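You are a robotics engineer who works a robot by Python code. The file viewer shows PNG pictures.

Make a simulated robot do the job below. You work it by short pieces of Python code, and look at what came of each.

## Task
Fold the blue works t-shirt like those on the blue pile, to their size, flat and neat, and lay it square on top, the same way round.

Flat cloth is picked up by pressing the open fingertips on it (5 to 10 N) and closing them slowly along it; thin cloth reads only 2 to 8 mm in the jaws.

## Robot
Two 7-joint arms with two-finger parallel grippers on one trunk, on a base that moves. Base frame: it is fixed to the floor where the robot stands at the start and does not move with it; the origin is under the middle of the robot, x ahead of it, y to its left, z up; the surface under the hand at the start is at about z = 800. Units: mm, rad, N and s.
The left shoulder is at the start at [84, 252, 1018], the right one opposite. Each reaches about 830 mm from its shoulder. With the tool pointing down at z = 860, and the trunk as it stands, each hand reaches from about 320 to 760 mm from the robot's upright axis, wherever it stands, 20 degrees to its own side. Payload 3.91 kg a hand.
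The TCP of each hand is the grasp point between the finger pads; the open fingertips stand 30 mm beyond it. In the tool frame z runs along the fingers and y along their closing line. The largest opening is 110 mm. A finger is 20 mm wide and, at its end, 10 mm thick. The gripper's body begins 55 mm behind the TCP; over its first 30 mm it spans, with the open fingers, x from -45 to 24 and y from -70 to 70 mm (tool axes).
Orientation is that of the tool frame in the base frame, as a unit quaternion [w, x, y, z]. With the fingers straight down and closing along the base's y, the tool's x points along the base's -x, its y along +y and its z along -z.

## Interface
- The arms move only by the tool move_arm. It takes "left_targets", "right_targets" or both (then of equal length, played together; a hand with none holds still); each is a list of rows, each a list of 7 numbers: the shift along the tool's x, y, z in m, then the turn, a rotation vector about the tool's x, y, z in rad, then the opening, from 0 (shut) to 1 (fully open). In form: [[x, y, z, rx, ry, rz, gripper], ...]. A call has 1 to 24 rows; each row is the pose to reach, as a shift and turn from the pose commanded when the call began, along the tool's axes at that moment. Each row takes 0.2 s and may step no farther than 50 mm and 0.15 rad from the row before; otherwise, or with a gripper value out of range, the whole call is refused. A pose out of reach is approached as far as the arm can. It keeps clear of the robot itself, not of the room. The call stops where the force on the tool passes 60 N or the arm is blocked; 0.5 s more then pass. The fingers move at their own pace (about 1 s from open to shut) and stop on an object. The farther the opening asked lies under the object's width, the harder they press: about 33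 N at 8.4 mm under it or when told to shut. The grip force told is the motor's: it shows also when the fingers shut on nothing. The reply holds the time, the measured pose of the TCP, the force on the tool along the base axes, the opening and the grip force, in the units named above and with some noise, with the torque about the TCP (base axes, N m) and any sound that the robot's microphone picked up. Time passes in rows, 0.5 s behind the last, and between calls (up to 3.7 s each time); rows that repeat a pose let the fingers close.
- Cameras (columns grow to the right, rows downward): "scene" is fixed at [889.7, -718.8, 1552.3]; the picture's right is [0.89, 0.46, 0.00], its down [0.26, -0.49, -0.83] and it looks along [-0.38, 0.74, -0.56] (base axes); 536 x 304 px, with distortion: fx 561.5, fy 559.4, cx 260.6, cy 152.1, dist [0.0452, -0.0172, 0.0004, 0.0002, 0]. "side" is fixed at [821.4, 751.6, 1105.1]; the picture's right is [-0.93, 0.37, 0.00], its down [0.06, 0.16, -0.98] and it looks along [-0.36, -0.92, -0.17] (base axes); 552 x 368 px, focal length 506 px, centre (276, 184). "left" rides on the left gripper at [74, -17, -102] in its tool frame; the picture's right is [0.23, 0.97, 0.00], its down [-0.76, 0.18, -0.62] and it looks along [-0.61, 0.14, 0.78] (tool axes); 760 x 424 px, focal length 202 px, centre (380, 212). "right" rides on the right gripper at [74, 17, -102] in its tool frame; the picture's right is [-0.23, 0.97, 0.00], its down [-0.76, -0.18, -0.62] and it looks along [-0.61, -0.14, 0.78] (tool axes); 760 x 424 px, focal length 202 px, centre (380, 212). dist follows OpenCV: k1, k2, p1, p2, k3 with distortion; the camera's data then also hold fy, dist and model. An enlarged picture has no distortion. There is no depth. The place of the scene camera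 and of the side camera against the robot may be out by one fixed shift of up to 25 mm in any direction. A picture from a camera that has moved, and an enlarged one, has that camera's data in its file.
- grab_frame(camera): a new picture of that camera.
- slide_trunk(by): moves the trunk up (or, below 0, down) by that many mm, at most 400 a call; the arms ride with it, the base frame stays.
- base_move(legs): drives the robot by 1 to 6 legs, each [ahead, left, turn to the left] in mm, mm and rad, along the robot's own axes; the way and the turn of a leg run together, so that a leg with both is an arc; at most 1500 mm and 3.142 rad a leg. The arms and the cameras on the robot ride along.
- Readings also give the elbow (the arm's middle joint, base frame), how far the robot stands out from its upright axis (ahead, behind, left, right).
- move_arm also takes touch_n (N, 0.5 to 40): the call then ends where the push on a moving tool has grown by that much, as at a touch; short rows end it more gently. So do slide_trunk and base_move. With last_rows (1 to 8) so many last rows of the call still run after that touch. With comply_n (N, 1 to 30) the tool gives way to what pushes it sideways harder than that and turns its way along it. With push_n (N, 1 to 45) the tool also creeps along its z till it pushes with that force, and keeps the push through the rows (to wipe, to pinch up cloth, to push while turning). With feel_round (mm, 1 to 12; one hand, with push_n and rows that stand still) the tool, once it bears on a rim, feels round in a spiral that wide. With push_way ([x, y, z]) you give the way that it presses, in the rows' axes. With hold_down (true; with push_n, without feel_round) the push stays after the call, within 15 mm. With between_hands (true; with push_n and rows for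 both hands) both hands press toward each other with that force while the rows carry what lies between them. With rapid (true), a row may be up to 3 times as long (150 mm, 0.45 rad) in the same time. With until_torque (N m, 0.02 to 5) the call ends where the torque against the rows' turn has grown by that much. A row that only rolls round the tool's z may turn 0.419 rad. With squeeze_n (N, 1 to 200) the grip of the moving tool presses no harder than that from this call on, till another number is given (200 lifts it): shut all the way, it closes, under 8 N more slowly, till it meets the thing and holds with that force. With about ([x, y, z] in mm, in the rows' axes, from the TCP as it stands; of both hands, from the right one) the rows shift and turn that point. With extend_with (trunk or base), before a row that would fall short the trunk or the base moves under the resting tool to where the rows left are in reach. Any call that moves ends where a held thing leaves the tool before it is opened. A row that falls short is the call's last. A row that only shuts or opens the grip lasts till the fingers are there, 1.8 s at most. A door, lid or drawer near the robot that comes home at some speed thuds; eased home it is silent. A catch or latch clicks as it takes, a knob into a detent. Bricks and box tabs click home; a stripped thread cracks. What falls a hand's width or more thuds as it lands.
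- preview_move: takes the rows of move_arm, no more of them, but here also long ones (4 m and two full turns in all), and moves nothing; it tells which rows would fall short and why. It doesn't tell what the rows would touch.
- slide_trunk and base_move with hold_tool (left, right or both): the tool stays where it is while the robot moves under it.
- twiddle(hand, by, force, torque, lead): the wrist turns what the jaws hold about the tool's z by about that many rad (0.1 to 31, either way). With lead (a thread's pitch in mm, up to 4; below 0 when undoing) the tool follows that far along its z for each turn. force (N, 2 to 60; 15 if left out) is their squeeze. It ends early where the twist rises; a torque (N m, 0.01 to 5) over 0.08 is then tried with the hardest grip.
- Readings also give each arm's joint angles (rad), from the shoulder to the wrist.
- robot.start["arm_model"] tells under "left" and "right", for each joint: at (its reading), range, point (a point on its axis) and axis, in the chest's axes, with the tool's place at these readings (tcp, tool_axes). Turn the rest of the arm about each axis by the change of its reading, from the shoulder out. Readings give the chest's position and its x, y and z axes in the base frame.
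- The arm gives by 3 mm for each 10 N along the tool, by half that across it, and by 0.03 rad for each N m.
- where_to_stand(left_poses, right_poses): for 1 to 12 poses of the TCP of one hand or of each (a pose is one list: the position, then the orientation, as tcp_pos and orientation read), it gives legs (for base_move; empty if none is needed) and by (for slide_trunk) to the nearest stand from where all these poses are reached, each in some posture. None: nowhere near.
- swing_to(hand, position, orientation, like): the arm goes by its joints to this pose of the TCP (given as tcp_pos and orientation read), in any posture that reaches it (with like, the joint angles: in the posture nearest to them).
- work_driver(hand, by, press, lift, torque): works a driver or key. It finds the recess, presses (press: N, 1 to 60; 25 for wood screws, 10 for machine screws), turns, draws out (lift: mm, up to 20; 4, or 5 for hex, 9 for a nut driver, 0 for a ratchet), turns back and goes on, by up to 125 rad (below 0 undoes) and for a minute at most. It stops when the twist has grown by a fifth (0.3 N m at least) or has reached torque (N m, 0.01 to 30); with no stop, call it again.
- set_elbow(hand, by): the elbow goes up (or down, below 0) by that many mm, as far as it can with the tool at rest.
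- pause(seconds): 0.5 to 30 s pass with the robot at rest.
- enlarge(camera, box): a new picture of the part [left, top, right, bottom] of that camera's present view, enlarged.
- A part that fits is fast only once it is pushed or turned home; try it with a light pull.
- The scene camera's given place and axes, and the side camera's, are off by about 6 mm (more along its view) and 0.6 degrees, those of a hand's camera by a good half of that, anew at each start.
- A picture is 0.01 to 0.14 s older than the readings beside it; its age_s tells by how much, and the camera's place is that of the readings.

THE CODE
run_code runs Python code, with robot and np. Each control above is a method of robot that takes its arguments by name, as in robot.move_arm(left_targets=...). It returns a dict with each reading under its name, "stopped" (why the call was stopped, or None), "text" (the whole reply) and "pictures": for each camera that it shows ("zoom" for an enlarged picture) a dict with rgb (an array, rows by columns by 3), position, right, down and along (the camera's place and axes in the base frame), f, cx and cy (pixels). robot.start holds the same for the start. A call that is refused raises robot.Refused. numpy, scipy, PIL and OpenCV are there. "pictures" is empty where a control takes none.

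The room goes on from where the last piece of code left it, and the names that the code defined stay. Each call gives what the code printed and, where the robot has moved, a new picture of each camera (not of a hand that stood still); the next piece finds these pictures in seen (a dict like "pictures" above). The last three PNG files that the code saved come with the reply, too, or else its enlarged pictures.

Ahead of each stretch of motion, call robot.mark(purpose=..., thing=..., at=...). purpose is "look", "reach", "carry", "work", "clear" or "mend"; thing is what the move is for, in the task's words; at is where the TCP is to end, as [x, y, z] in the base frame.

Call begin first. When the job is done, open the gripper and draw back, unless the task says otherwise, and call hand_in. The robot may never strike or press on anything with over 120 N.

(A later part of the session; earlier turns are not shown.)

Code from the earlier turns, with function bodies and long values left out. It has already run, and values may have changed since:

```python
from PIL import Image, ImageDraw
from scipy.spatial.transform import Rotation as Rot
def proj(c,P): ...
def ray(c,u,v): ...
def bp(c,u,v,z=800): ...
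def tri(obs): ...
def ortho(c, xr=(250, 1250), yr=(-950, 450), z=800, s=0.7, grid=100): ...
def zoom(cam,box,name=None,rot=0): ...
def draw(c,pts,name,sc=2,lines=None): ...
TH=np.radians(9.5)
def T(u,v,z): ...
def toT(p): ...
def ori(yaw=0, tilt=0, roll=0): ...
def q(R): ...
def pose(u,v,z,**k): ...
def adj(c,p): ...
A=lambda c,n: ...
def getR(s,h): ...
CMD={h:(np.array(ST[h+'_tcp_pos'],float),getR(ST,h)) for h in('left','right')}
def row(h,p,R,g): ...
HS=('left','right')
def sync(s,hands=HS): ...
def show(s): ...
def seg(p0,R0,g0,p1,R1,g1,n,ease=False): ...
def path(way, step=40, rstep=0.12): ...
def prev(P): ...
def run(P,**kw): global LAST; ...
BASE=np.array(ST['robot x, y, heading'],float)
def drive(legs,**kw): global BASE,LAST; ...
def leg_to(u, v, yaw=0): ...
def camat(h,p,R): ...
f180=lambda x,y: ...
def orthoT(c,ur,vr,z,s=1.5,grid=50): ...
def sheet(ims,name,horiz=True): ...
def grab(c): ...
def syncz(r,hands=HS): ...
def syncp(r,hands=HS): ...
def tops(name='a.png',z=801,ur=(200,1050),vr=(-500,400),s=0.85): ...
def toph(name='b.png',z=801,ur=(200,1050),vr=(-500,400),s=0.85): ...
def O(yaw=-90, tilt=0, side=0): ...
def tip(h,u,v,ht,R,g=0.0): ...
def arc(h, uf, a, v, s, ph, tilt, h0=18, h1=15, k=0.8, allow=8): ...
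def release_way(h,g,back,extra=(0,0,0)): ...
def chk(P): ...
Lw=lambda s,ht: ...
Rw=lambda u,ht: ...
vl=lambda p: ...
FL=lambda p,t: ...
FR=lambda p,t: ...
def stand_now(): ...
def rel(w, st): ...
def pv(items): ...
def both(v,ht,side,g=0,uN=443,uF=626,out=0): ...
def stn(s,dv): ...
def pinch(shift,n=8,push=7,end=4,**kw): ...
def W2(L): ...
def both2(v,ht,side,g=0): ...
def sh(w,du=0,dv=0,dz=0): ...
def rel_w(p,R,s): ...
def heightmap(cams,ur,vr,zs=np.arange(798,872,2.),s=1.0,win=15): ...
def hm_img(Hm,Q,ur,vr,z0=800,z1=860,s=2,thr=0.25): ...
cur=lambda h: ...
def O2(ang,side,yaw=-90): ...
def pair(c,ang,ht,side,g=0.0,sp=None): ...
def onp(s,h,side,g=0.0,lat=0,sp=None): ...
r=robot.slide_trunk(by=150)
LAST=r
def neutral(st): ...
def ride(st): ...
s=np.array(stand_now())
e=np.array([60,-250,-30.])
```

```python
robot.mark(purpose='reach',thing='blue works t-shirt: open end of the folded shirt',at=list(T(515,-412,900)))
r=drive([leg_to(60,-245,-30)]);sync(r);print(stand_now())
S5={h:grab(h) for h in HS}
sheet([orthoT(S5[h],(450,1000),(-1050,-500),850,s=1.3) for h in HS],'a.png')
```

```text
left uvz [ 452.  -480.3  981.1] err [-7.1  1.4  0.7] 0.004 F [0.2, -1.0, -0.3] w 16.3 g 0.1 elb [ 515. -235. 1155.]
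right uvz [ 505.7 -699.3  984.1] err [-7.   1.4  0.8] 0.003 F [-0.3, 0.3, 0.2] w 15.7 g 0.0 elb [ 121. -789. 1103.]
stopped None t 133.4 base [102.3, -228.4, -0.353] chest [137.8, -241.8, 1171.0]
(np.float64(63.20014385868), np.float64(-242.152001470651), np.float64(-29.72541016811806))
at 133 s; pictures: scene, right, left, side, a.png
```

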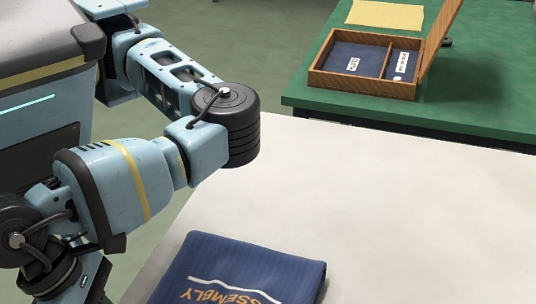

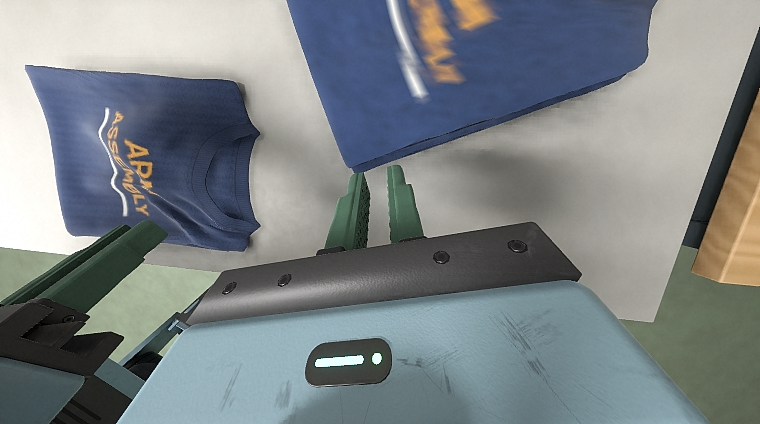

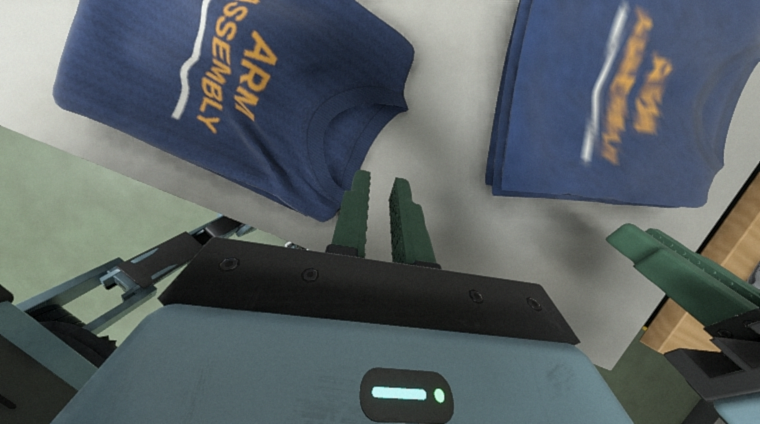

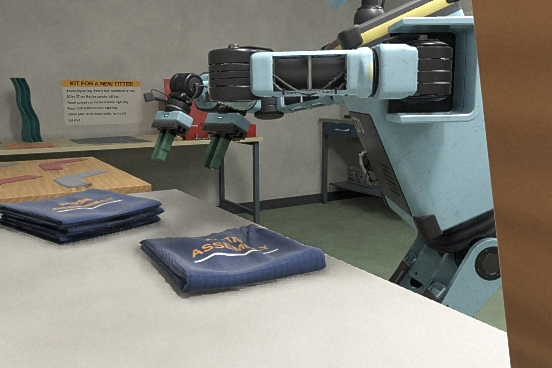

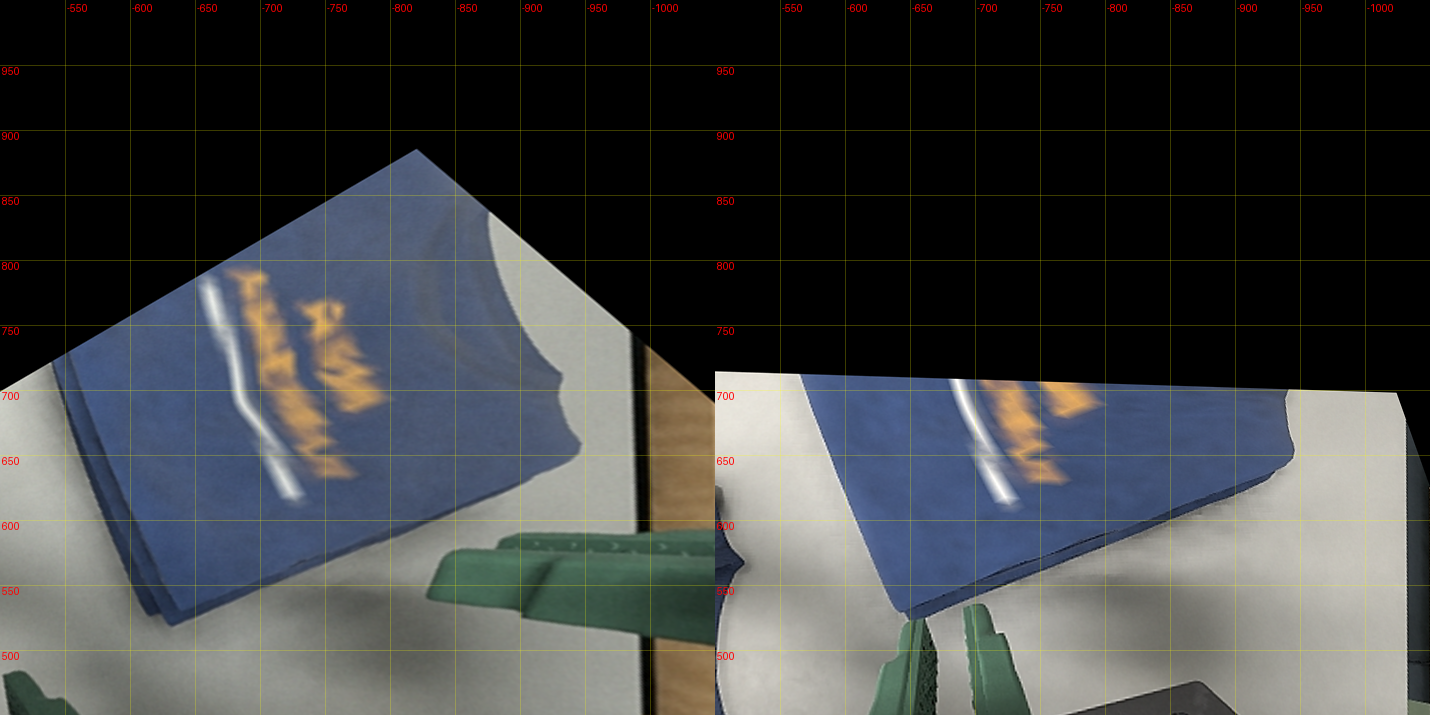

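```python
PA=np.radians(21.7);PF=np.array([659,-586.]);pa=np.array([np.sin(PA),-np.cos(PA)]);pn=np.array([np.cos(PA),np.sin(PA)])
g2=44/110
l,x=pair((515,-411),-2,70,0,g2,210)
P=path({'left':[tip('left',560,-440,135,O(yaw=-135,side=3,tilt=-12),0.28),l],'right':[tip('right',440,-590,135,O(yaw=-135,side=3,tilt=-12),0.28),x]},step=35)
if chk(P):
    r=run(P)
    sheet([orthoT(grab('right'),(340,560),(-490,-270),815,s=2.6,grid=20),orthoT(grab('left'),(480,700),(-490,-270),815,s=2.6,grid=20)],'a.png')
```

```text
15 every row is in reach
left uvz [ 620.  -415.2  899.9] err [ 0.1 -0.5 -0.6] 0.007 F [0.3, -0.1, -0.1] w 42.4 g 0.0 elb [ 561. -113. 1110.]
right uvz [ 410.  -407.2  902.3] err [-0.1  0.2 -0.2] 0.006 F [0.3, -0.1, -0.2] w 44.7 g 0.0 elb [ 258. -675. 1105.]
stopped None t 137.0 base [102.4, -228.3, -0.353] chest [137.6, -242.1, 1171.8]
at 137 s; pictures: scene, right, left, side, a.png
```

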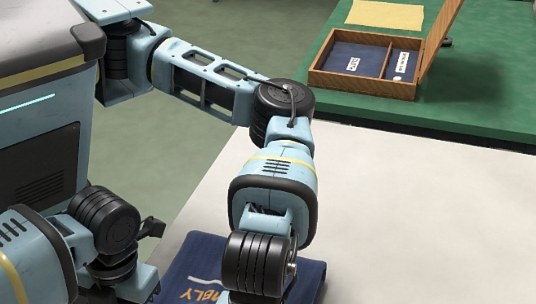

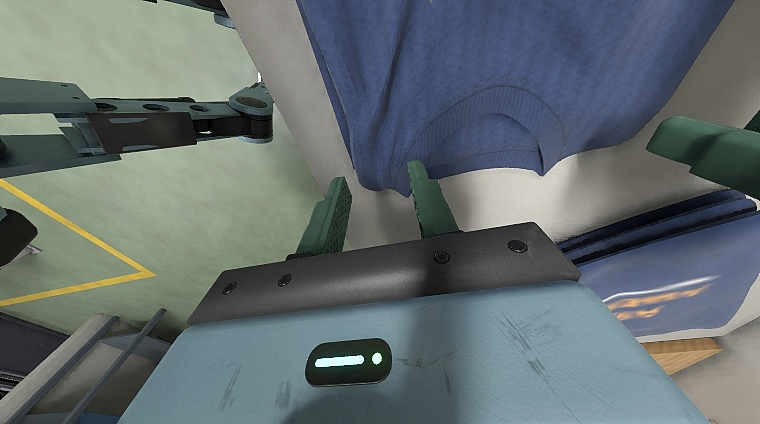

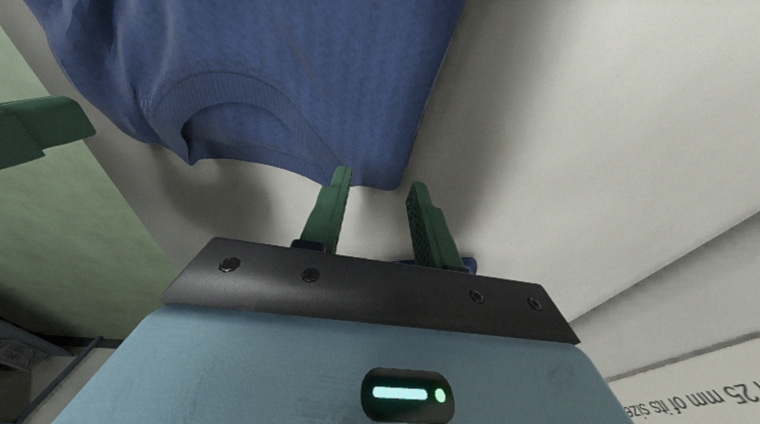

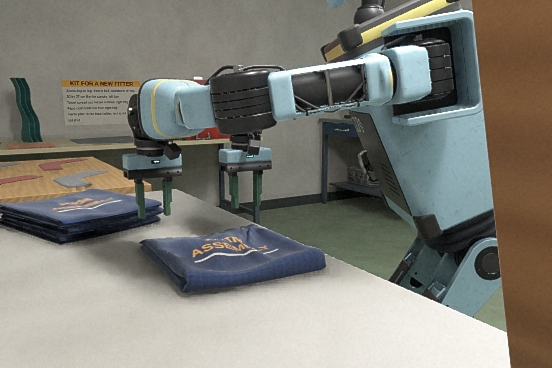

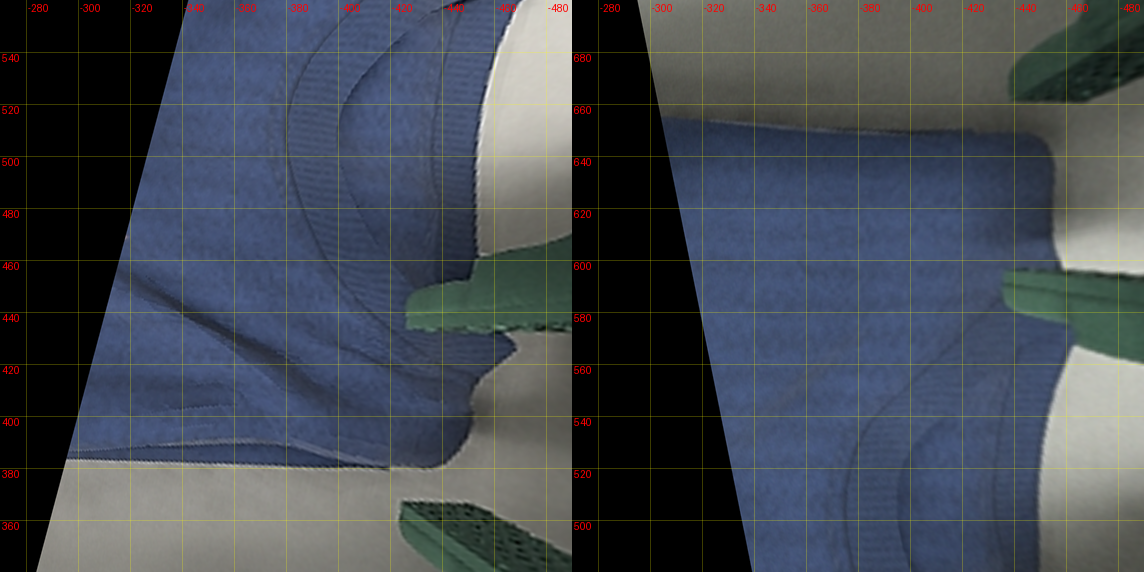

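```python
RV=O(yaw=-92)
P=path({'left':[tip('left',619,-410,14,RV,g2)],'right':[tip('right',411,-403,14,RV,g2)]},step=15)
ok=chk({'left':P['left']+[tip('left',602,-410,7,RV,0)],'right':P['right']+[tip('right',428,-403,7,RV,0)]})
if ok:
    r=run(P)
    r=run({h:[P[h][-1]]*6 for h in HS},push_n=8);syncz(r)
    a=zoom('left',[300,80,460,250]);b=zoom('right',[300,80,460,250])
    sheet([Image.fromarray(a['rgb']).rotate(180),Image.fromarray(b['rgb']).rotate(180)],'a.png',False)
    zoom('side',[130,195,340,305],'c.png')
```

```text
5 every row is in reach
left uvz [ 618.8 -410.   844.3] err [-0.2  0.  -0.2] 0.004 F [0.1, 0.2, 0.8] w 42.4 g 0.0 elb [ 555. -112. 1082.]
right uvz [ 411.4 -403.1  846.4] err [ 0.4 -0.1 -0.1] 0.003 F [0.3, 0.1, 0.0] w 43.7 g 0.1 elb [ 255. -667. 1075.]
stopped None t 138.6 base [102.4, -228.2, -0.353] chest [137.6, -241.6, 1171.8]
left uvz [ 618.6 -409.6  835.5] err [-0.5  0.3 -9. ] 0.004 F [1.1, 1.0, 6.7] w 42.4 g 0.1 elb [ 553. -113. 1077.]
right uvz [ 410.9 -402.9  838.3] err [-0.1  0.  -8.2] 0.005 F [-0.4, -0.8, 7.1] w 43.7 g 0.0 elb [ 254. -666. 1070.]
stopped None t 140.1 base [102.4, -228.3, -0.353] chest [136.8, -241.8, 1171.8]
at 140 s; pictures: scene, right, left, side, a.png, c.png
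```

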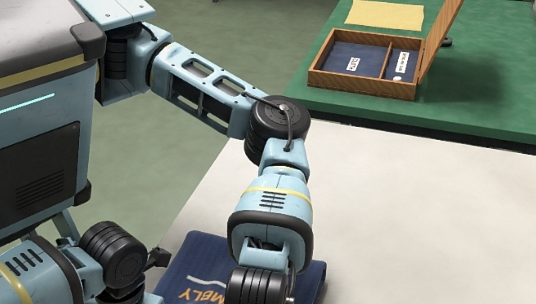

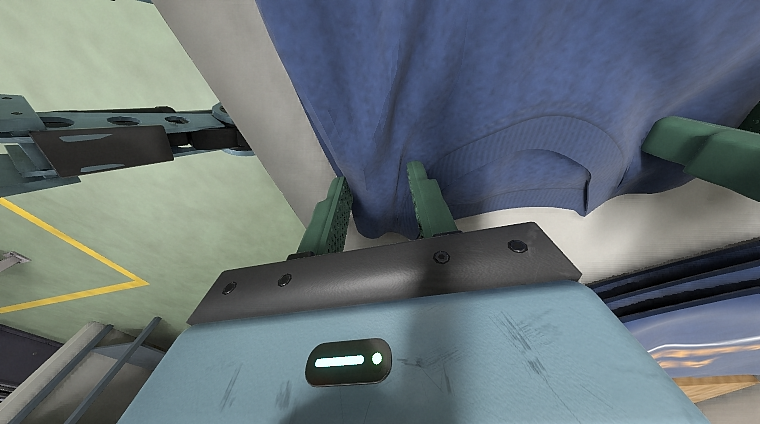

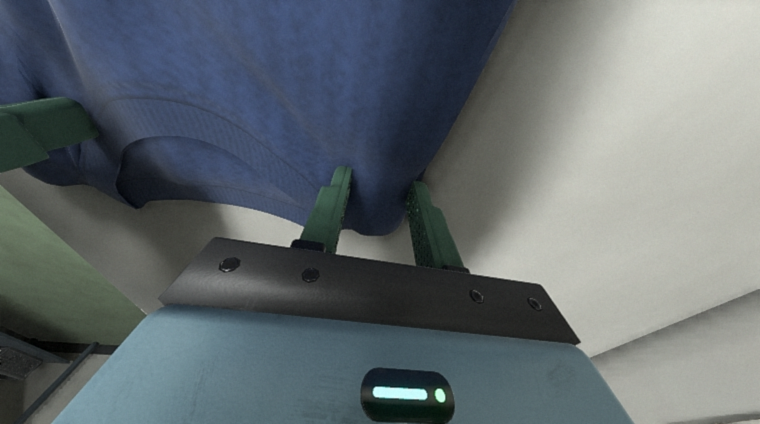

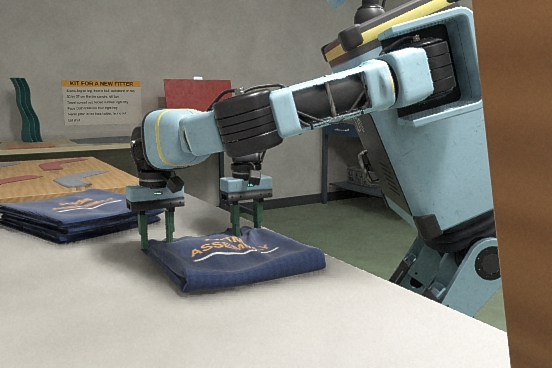

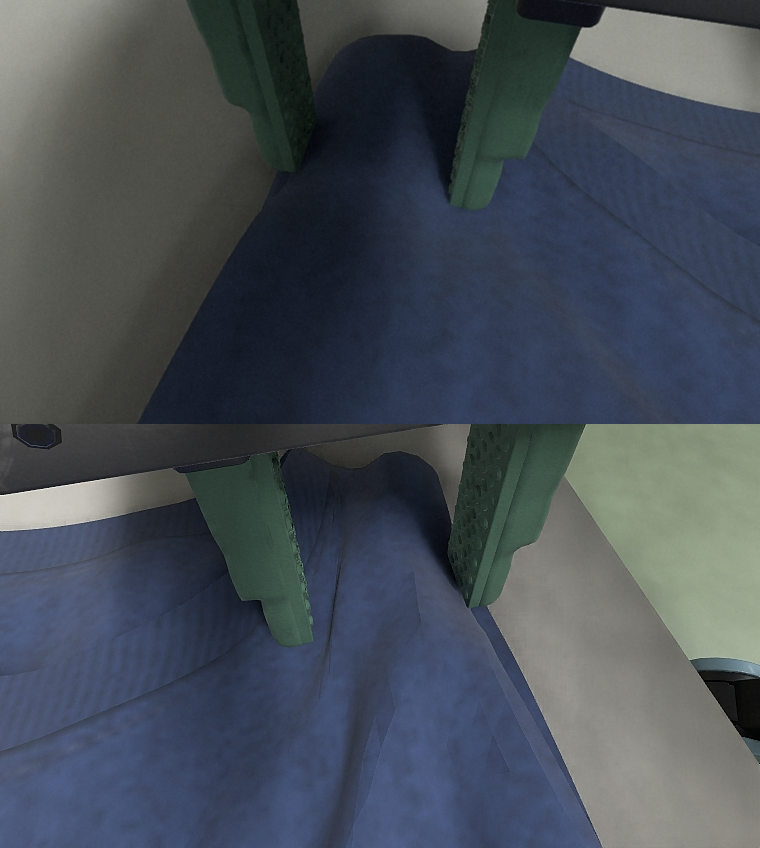

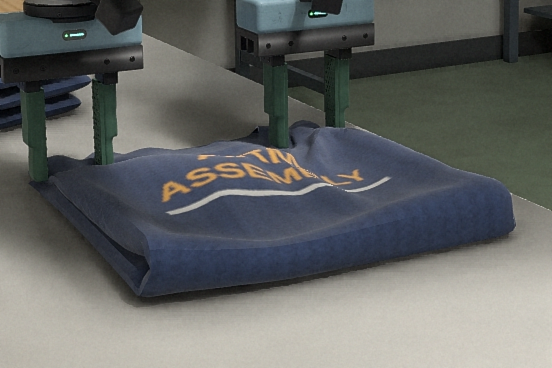

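```python
ws=[39,34,29,24,19,14,0,0,0,0,0]
P={}
for h,s_ in(('left',-1),('right',1)):
    p,R=CMD[h];P[h]=[(p+T(s_*(43.5-max(w,11))/2,0,0),R,w/110) for w in ws]
r=run(P,push_n=8);syncz(r)
a=zoom('left',[300,80,460,250]);b=zoom('right',[300,80,460,250])
sheet([Image.fromarray(a['rgb']).rotate(180),Image.fromarray(b['rgb']).rotate(180)],'a.png',False)
zoom('side',[130,195,340,305],'c.png');
```

```text
left uvz [ 602.8 -410.   835.5] err [ 0. -0.  2.] 0.003 F [2.1, 0.4, 8.1] w 8.8 g 12.5 elb [ 553. -110. 1075.]
right uvz [ 426.6 -402.4  838.5] err [-0.7  0.5  2.3] 0.005 F [-0.9, -0.6, 7.5] w 7.0 g 11.7 elb [ 260. -658. 1071.]
stopped None t 142.5 base [102.4, -228.3, -0.353] chest [136.7, -241.8, 1171.7]
at 143 s; pictures: scene, right, left, side, a.png, c.png
```

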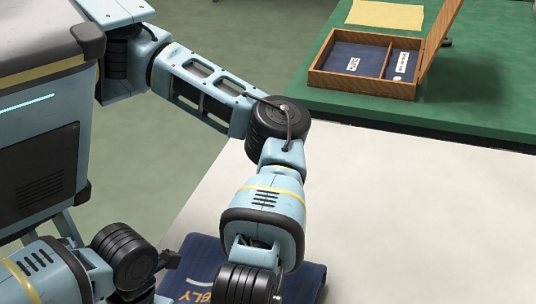

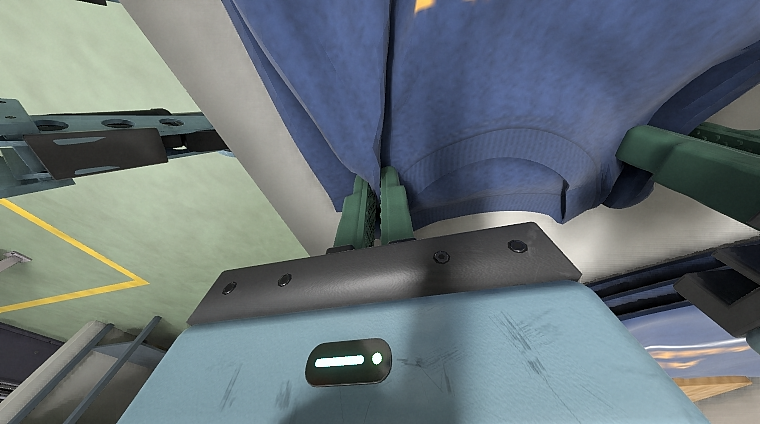

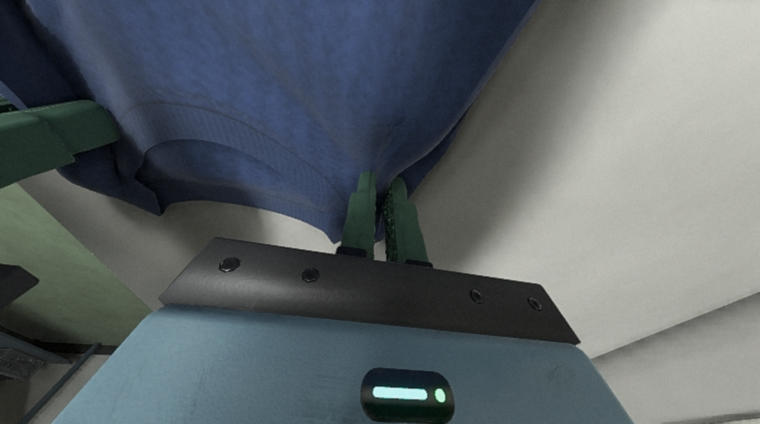

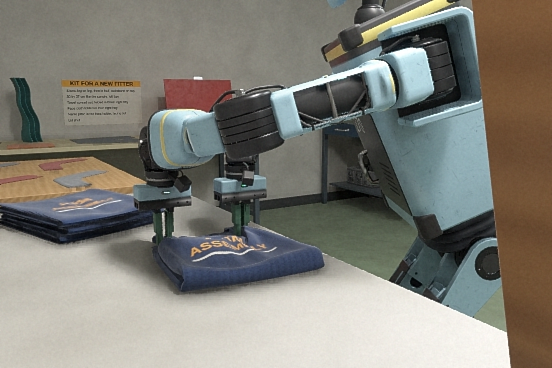

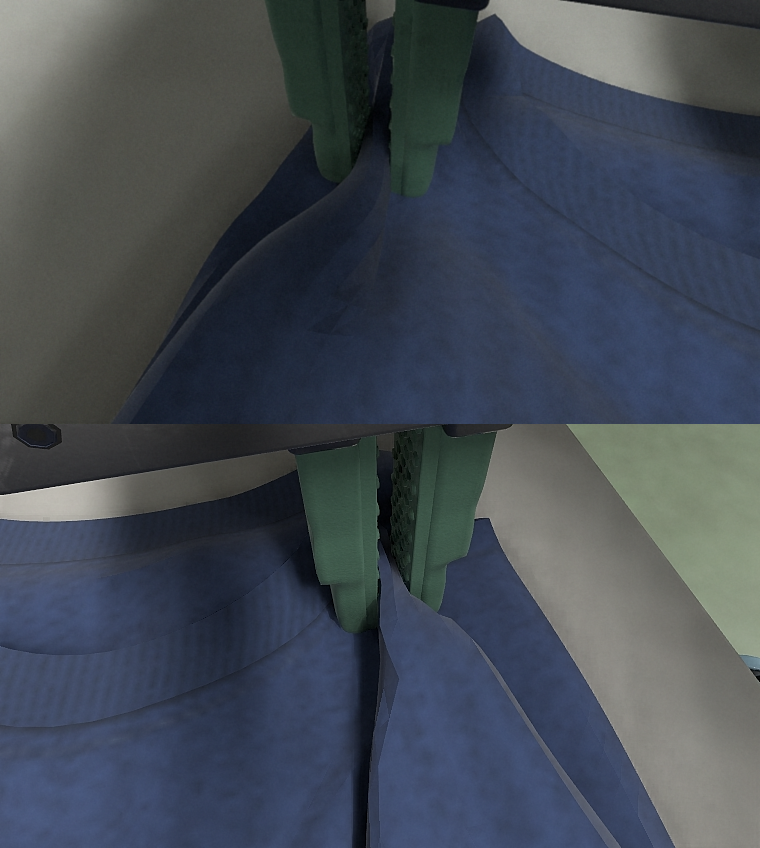

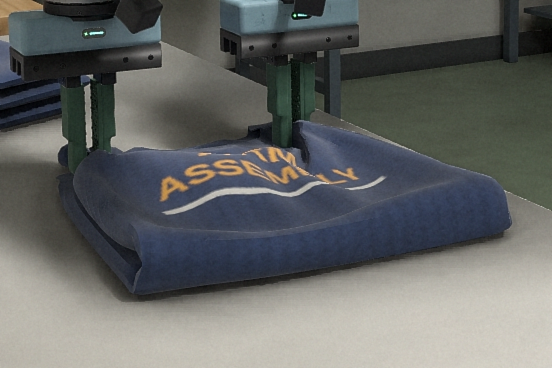

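```python
robot.mark(purpose='carry',thing='blue works t-shirt',at=list(T(515,-400,870)))
P=path({'left':[tip('left',602.7,-408,16,RV,0),tip('left',603,-402,36,RV,0)],'right':[tip('right',427,-401,16,RV,0),tip('right',427,-395,36,RV,0)]},step=8)
r=run(P)
a=zoom('left',[280,60,500,260]);b=zoom('right',[260,60,480,260])
sheet([Image.fromarray(a['rgb']).rotate(180),Image.fromarray(b['rgb']).rotate(180)],'a.png',False)
zoom('side',[130,205,260,295],'c.png');
```

```text
left uvz [ 602.9 -401.1  865.3] err [-0.3  0.9 -1.2] 0.001 F [0.2, -0.1, -0.1] w 8.7 g 11.9 elb [ 559.  -98. 1088.]
right uvz [ 426.8 -395.1  867.7] err [-0.1 -0.1 -0.8] 0.003 F [0.1, 0.0, -0.4] w 6.8 g 11.1 elb [ 265. -657. 1085.]
stopped None t 143.9 base [102.4, -228.3, -0.353] chest [137.6, -241.8, 1171.8]
at 144 s; pictures: scene, right, left, side, a.png, c.png
```

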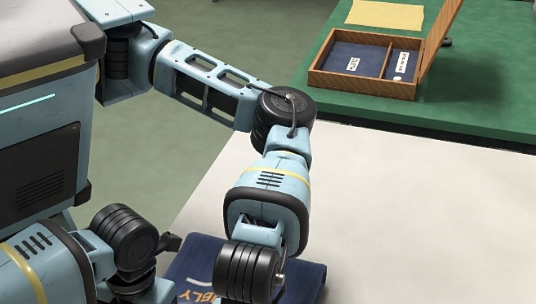

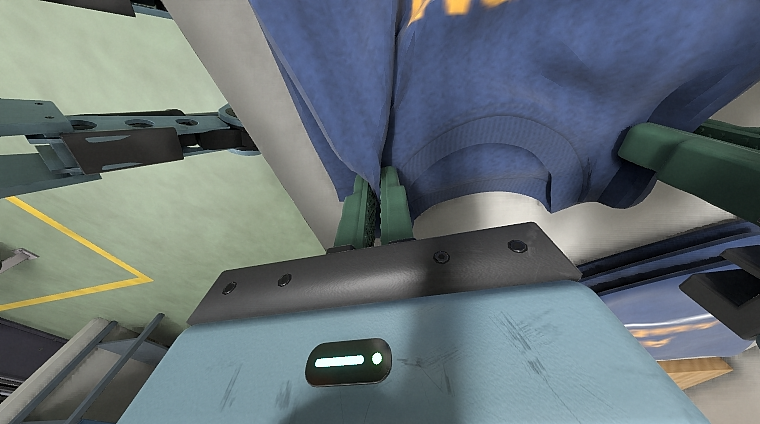

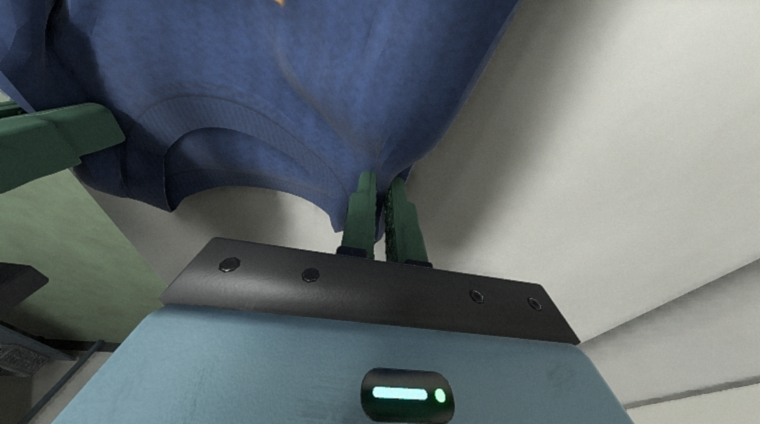

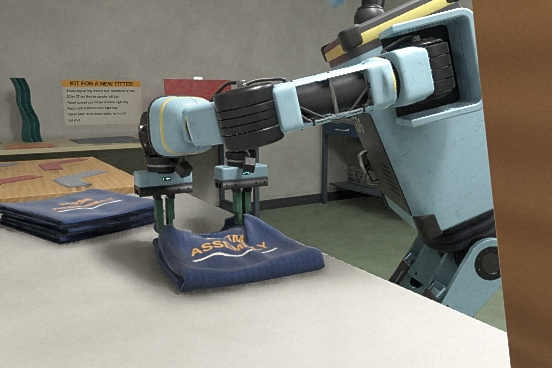

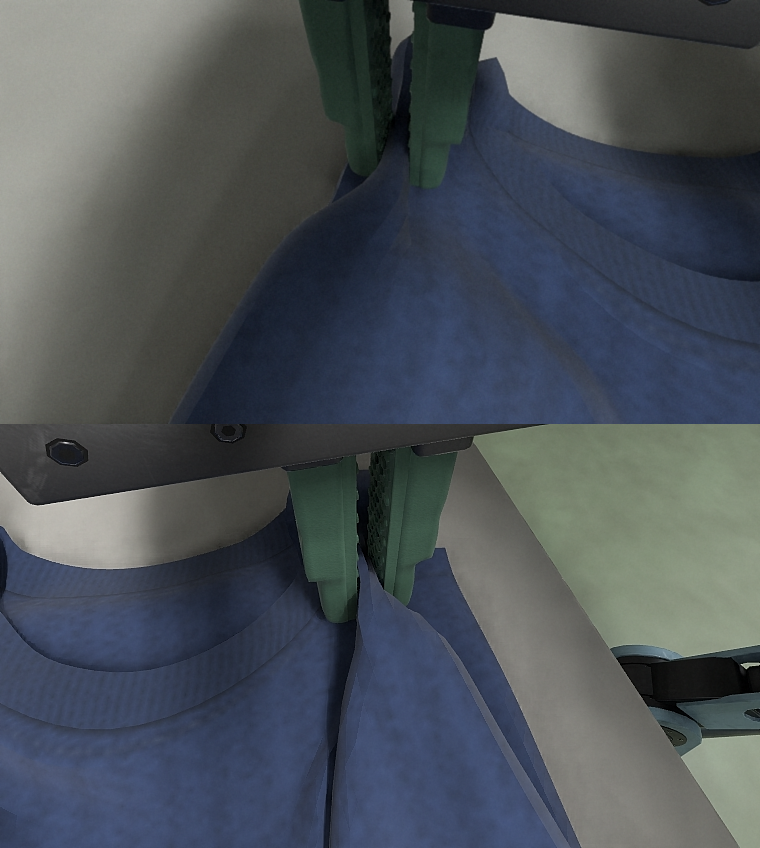

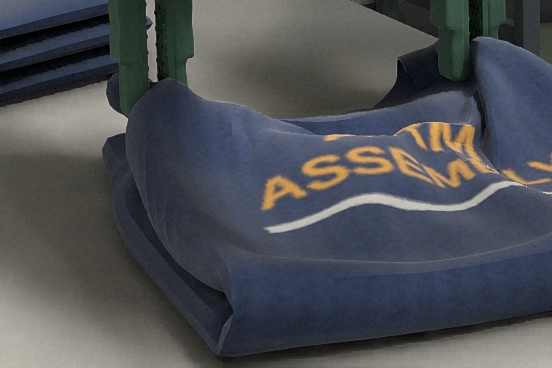

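```python
a=zoom('left',[330,60,530,260]);b=zoom('right',[230,60,430,260])
sheet([orthoT(b,(350,470),(-460,-280),806,s=4,grid=10),orthoT(a,(560,680),(-460,-280),806,s=4,grid=10)],'a.png')
print(LAST['left_moment'],LAST['right_moment'])
zz=A(zoom('side',[135,215,215,300],'c.png'),'side')
orthoT(A(zoom('scene',[140,210,340,304]),'scene'),(350,700),(-300,-50),825,s=2).save('b.png')
```

```text
[0.0, 0.04, 0.03] [0.0, 0.0, 0.0]
at 144 s; pictures: a.png, c.png, b.png
```

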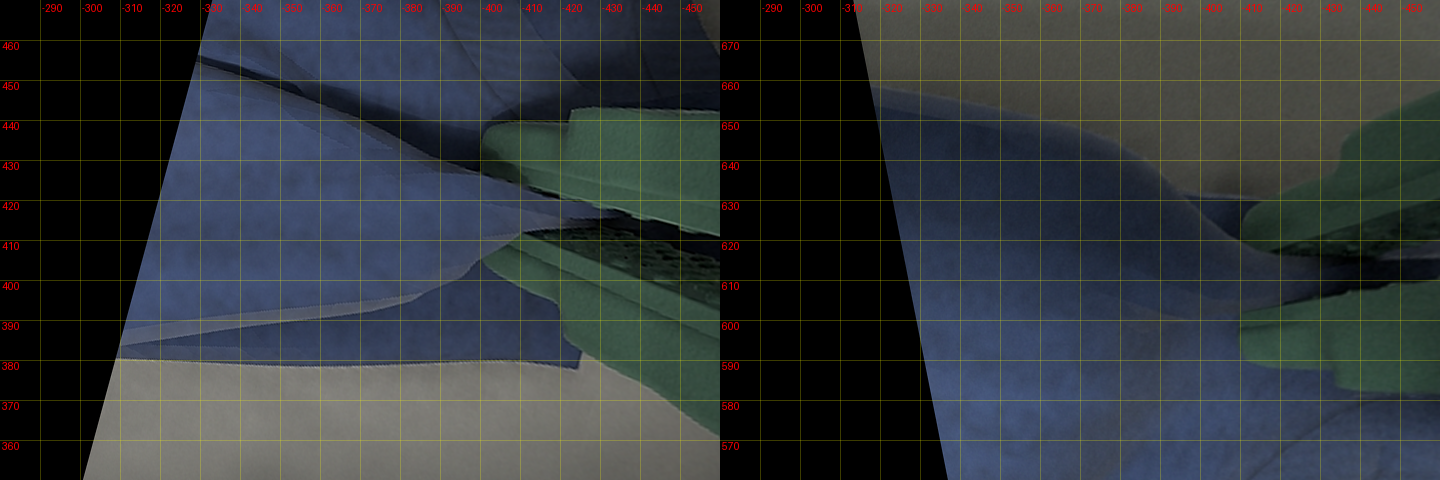

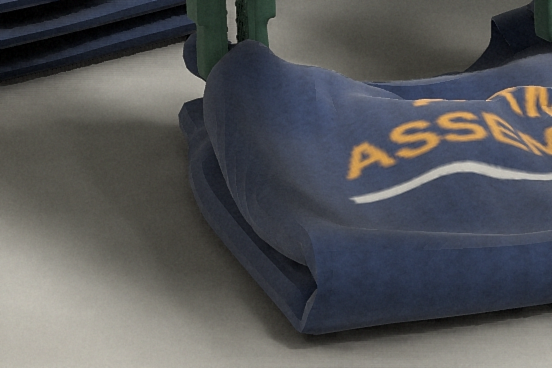

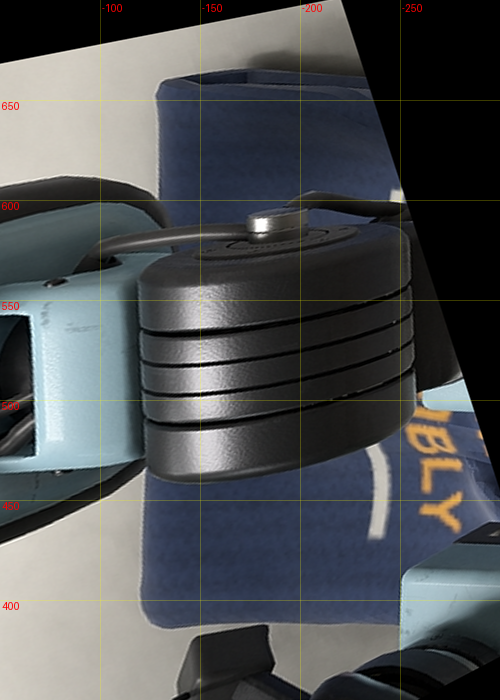

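```python
robot.mark(purpose='mend',thing='blue works t-shirt: grip both halves anew',at=list(T(515,-410,836)))
UI={'left':598.,'right':432.};VI={'left':-412.,'right':-405.};SG={'left':1,'right':-1}
def jaw(h,w,ht,drop=3.8,g=None):
    s=SG[h];ro=np.arcsin(drop/(w+10));R=O(yaw=-92,tilt=-s*np.degrees(ro))
    return tip(h,UI[h]+s*w/2*np.cos(ro),VI[h],ht-(w/2+5)*np.sin(ro),R,w/110 if g is None else g)
W0={'left':39,'right':47}
P=path({h:[jaw(h,8,11,0.5,0.0),jaw(h,18,11,1.5),jaw(h,28,11,2.5),jaw(h,W0[h]-3,11,3.5),jaw(h,W0[h],11),jaw(h,W0[h],10)] for h in HS},step=9)
if chk(P):
    r=run(P);M0={h:np.array(r[h+'_moment']) for h in HS}
    r=run({h:[P[h][-1]]*5 for h in HS},push_n=8);syncz(r)
    for h in HS: print(h,M0[h],r[h+'_moment'],toT(np.array(r[h+'_moment'])-M0[h]).round(2))
    a=zoom('left',[300,80,460,250]);b=zoom('right',[300,80,460,250])
    sheet([Image.fromarray(a['rgb']).rotate(180),Image.fromarray(b['rgb']).rotate(180)],'a.png',False)
    zoom('side',[130,205,260,295],'c.png')
```

```text
9 every row is in reach
left uvz [ 619.5 -411.6  837.9] err [-0.4  0.4 -0.6] 0.005 F [-0.1, 0.4, 0.5] w 38.8 g 0.2 elb [ 551. -118. 1072.]
right uvz [ 407.  -405.   839.6] err [ 0.5  0.  -0.9] 0.005 F [0.4, 0.0, 0.7] w 47.4 g 0.3 elb [ 248. -674. 1070.]
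stopped None t 146.2 base [102.4, -228.3, -0.353] chest [137.6, -241.8, 1171.9]
left uvz [ 618.9 -411.5  833.2] err [-1.   0.4 -5.3] 0.005 F [0.5, 1.1, 7.7] w 38.7 g 0.1 elb [ 550. -119. 1069.]
right uvz [ 407.3 -404.9  835.7] err [ 0.7  0.2 -4.8] 0.007 F [-0.6, -1.0, 8.9] w 47.4 g 0.0 elb [ 248. -674. 1068.]
stopped None t 147.5 base [102.4, -228.3, -0.353] chest [136.7, -241.9, 1172.0]
left [-0.05  0.04  0.02] [0.0, 0.09, 0.0] [ 0.06  0.04 -0.02]
right [ 0.   -0.03 -0.01] [-0.04, -0.23, -0.05] [-0.07 -0.19 -0.04]
at 147 s; pictures: scene, right, left, side, a.png, c.png
```

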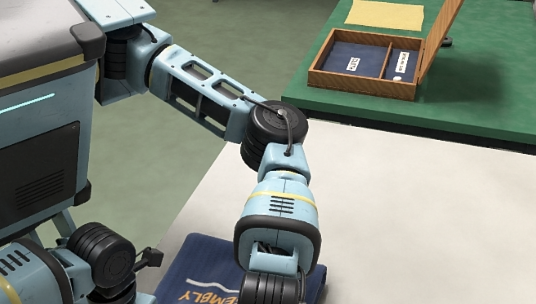

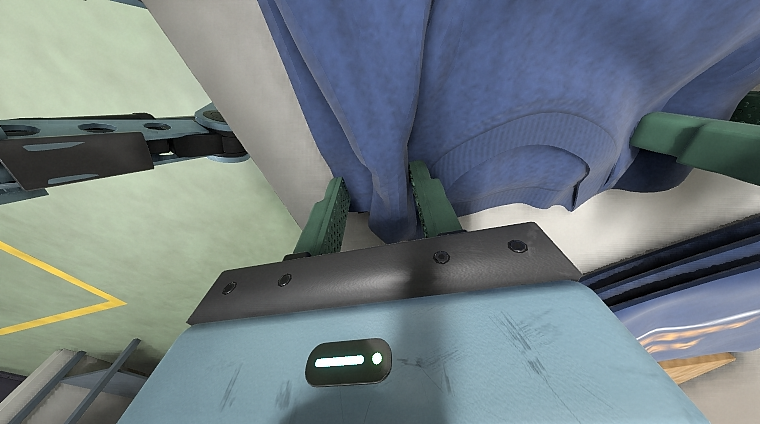

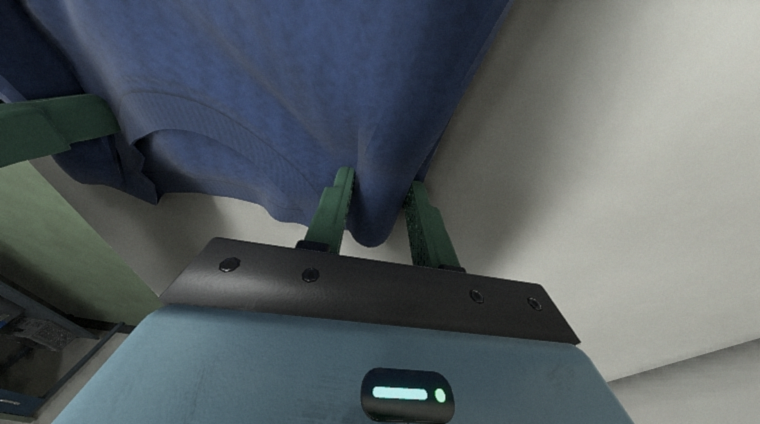

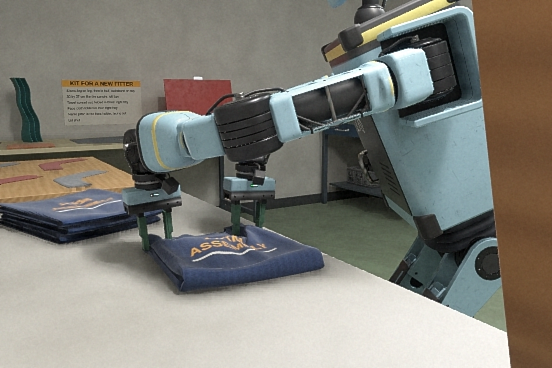

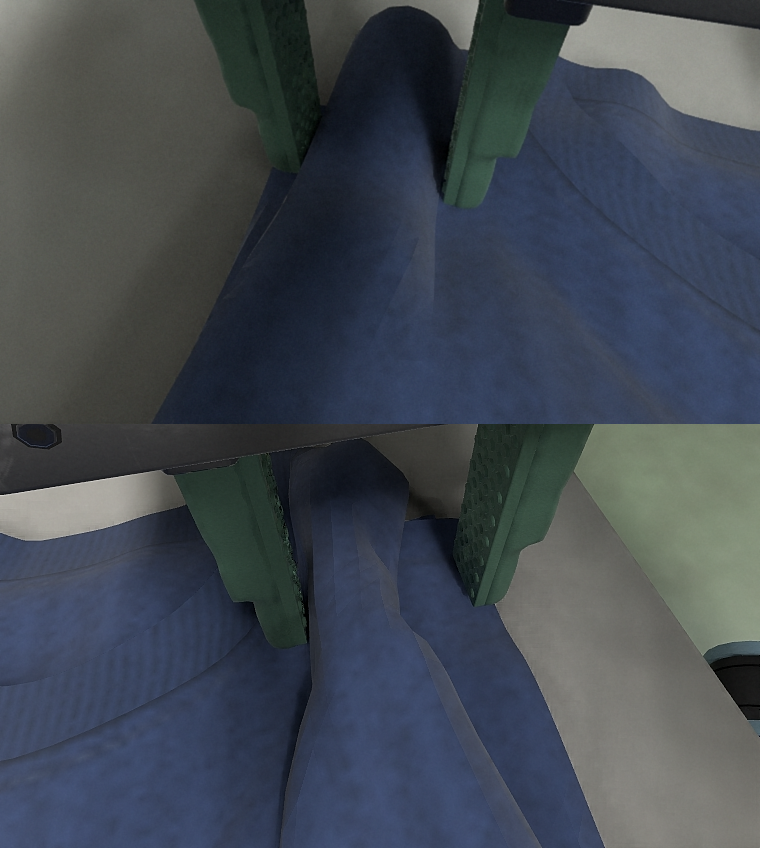

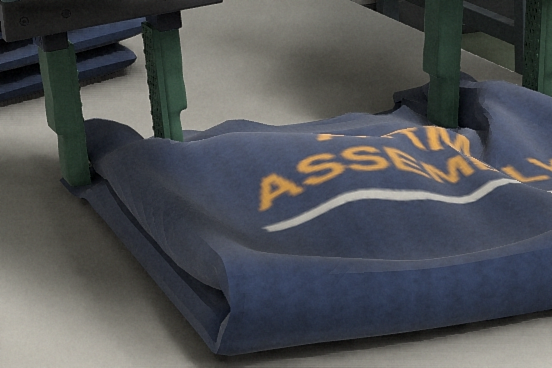

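```python
DR={'left':4.2,'right':5.0};P={}
for h in HS:
    dz=CMD[h][0][2]-jaw(h,W0[h],10)[0][2]
    wsq=[W0[h],W0[h]]+list(np.linspace(W0[h],15,7)[1:])
    L=[sh(jaw(h,w,10,DR[h]),dz=dz) for w in wsq]+[sh(jaw(h,12,10,DR[h],0.0),dz=dz)]*6
    P[h]=L
r=run(P,push_n=8,squeeze_n=33);syncz(r)
for h in HS: print(h,toT(np.array(r[h+'_moment'])-M0[h]).round(2))
a=zoom('left',[300,80,460,250]);b=zoom('right',[300,80,460,250])
sheet([Image.fromarray(a['rgb']).rotate(180),Image.fromarray(b['rgb']).rotate(180)],'a.png',False)
zoom('side',[130,205,260,295],'c.png');
```

```text
left uvz [ 609.6 -412.6  833.2] err [ 0.  -0.6  3. ] 0.006 F [1.5, 0.7, 7.8] w 8.8 g 9.7 elb [ 547. -123. 1064.]
right uvz [ 418.7 -403.7  835.9] err [-0.8  1.1  4.2] 0.006 F [-1.1, -0.3, 8.1] w 8.2 g 13.2 elb [ 243. -680. 1066.]
stopped None t 150.4 base [102.4, -228.3, -0.353] chest [136.8, -241.9, 1171.9]
left [ 0.03 -0.01 -0.02]
right [-0.01  0.01 -0.01]
at 151 s; pictures: scene, right, left, side, a.png, c.png
```

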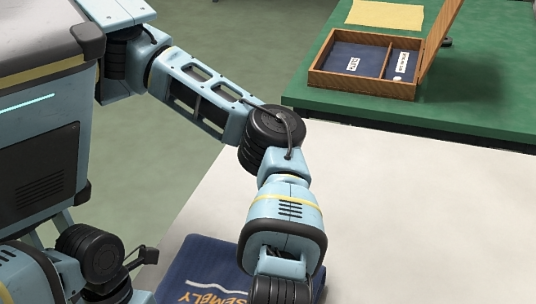

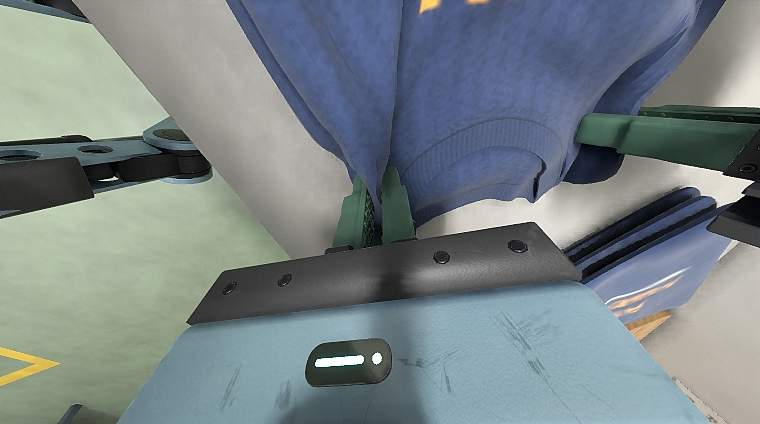

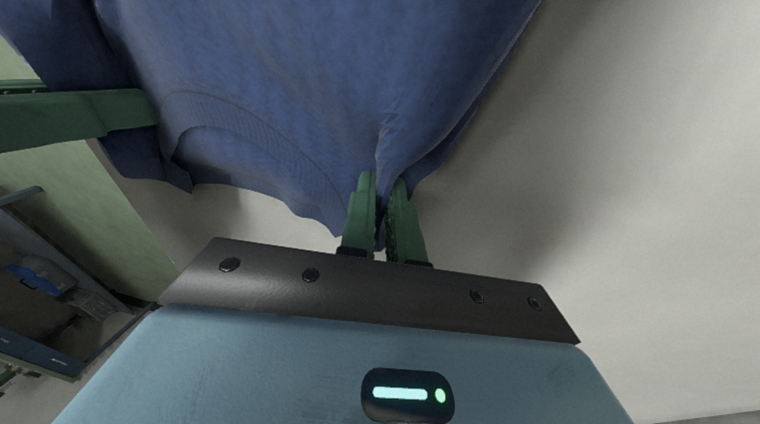

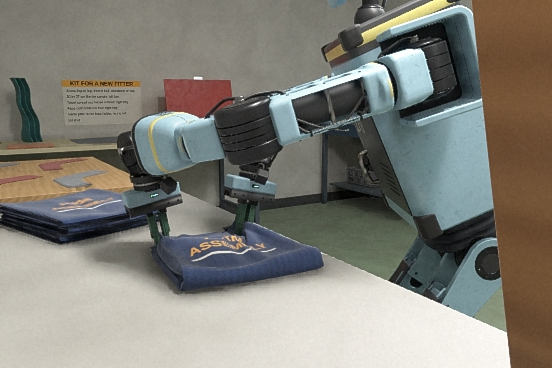

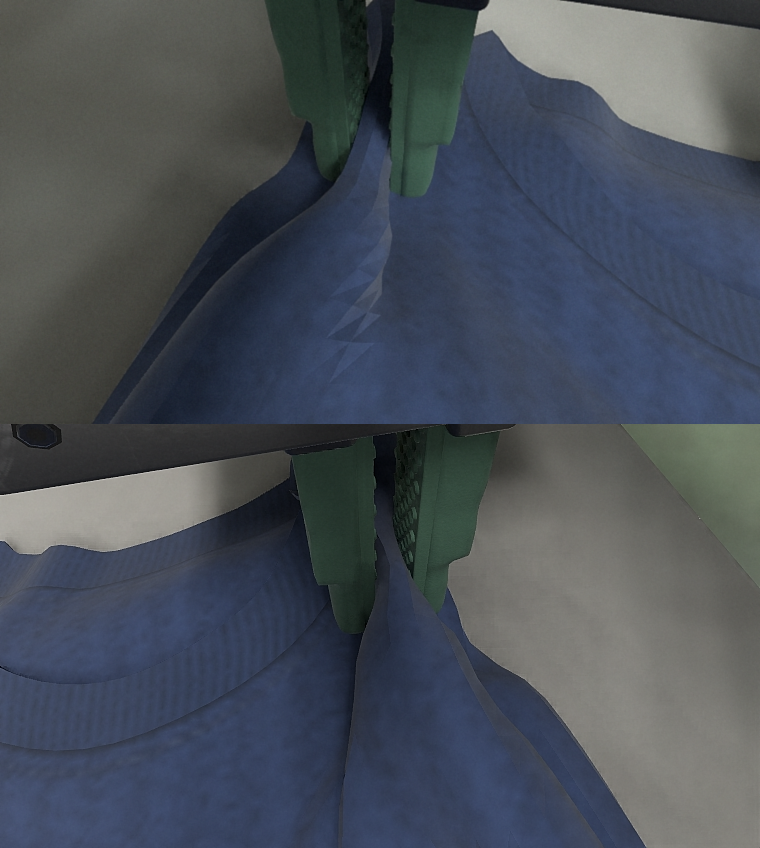

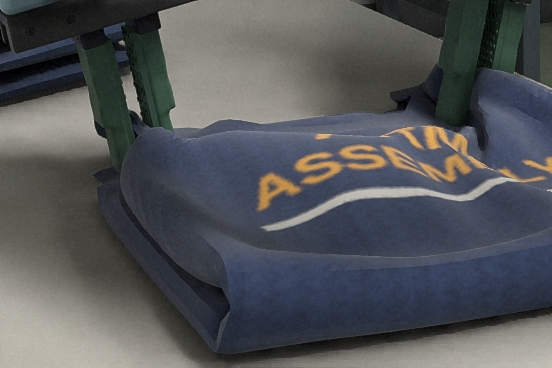

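```python
robot.mark(purpose='carry',thing='blue works t-shirt',at=list(T(515,-400,870)))
RLf,RRt=CMD['left'][1],CMD['right'][1]
P=path({'left':[sh(cur('left'),0,1,10),sh(cur('left'),0,7,34)],'right':[sh(cur('right'),0,1,11),sh(cur('right'),0,7,35)]},step=8)
r=run(P)
a=zoom('left',[280,60,500,260]);b=zoom('right',[260,60,480,260])
sheet([Image.fromarray(a['rgb']).rotate(180),Image.fromarray(b['rgb']).rotate(180)],'a.png',False)
zoom('side',[130,205,260,295],'c.png');
```

```text
left uvz [ 609.3 -404.8  863.8] err [-0.3  0.1 -1.1] 0.004 F [0.0, 0.2, 0.1] w 8.5 g 8.5 elb [ 553. -111. 1077.]
right uvz [ 419.3 -397.9  867.3] err [-0.1  0.1 -1.2] 0.003 F [0.2, 0.0, -0.5] w 7.8 g 11.9 elb [ 249. -678. 1081.]
stopped None t 152.2 base [102.4, -228.3, -0.353] chest [137.8, -241.9, 1171.8]
at 152 s; pictures: scene, right, left, side, a.png, c.png
```

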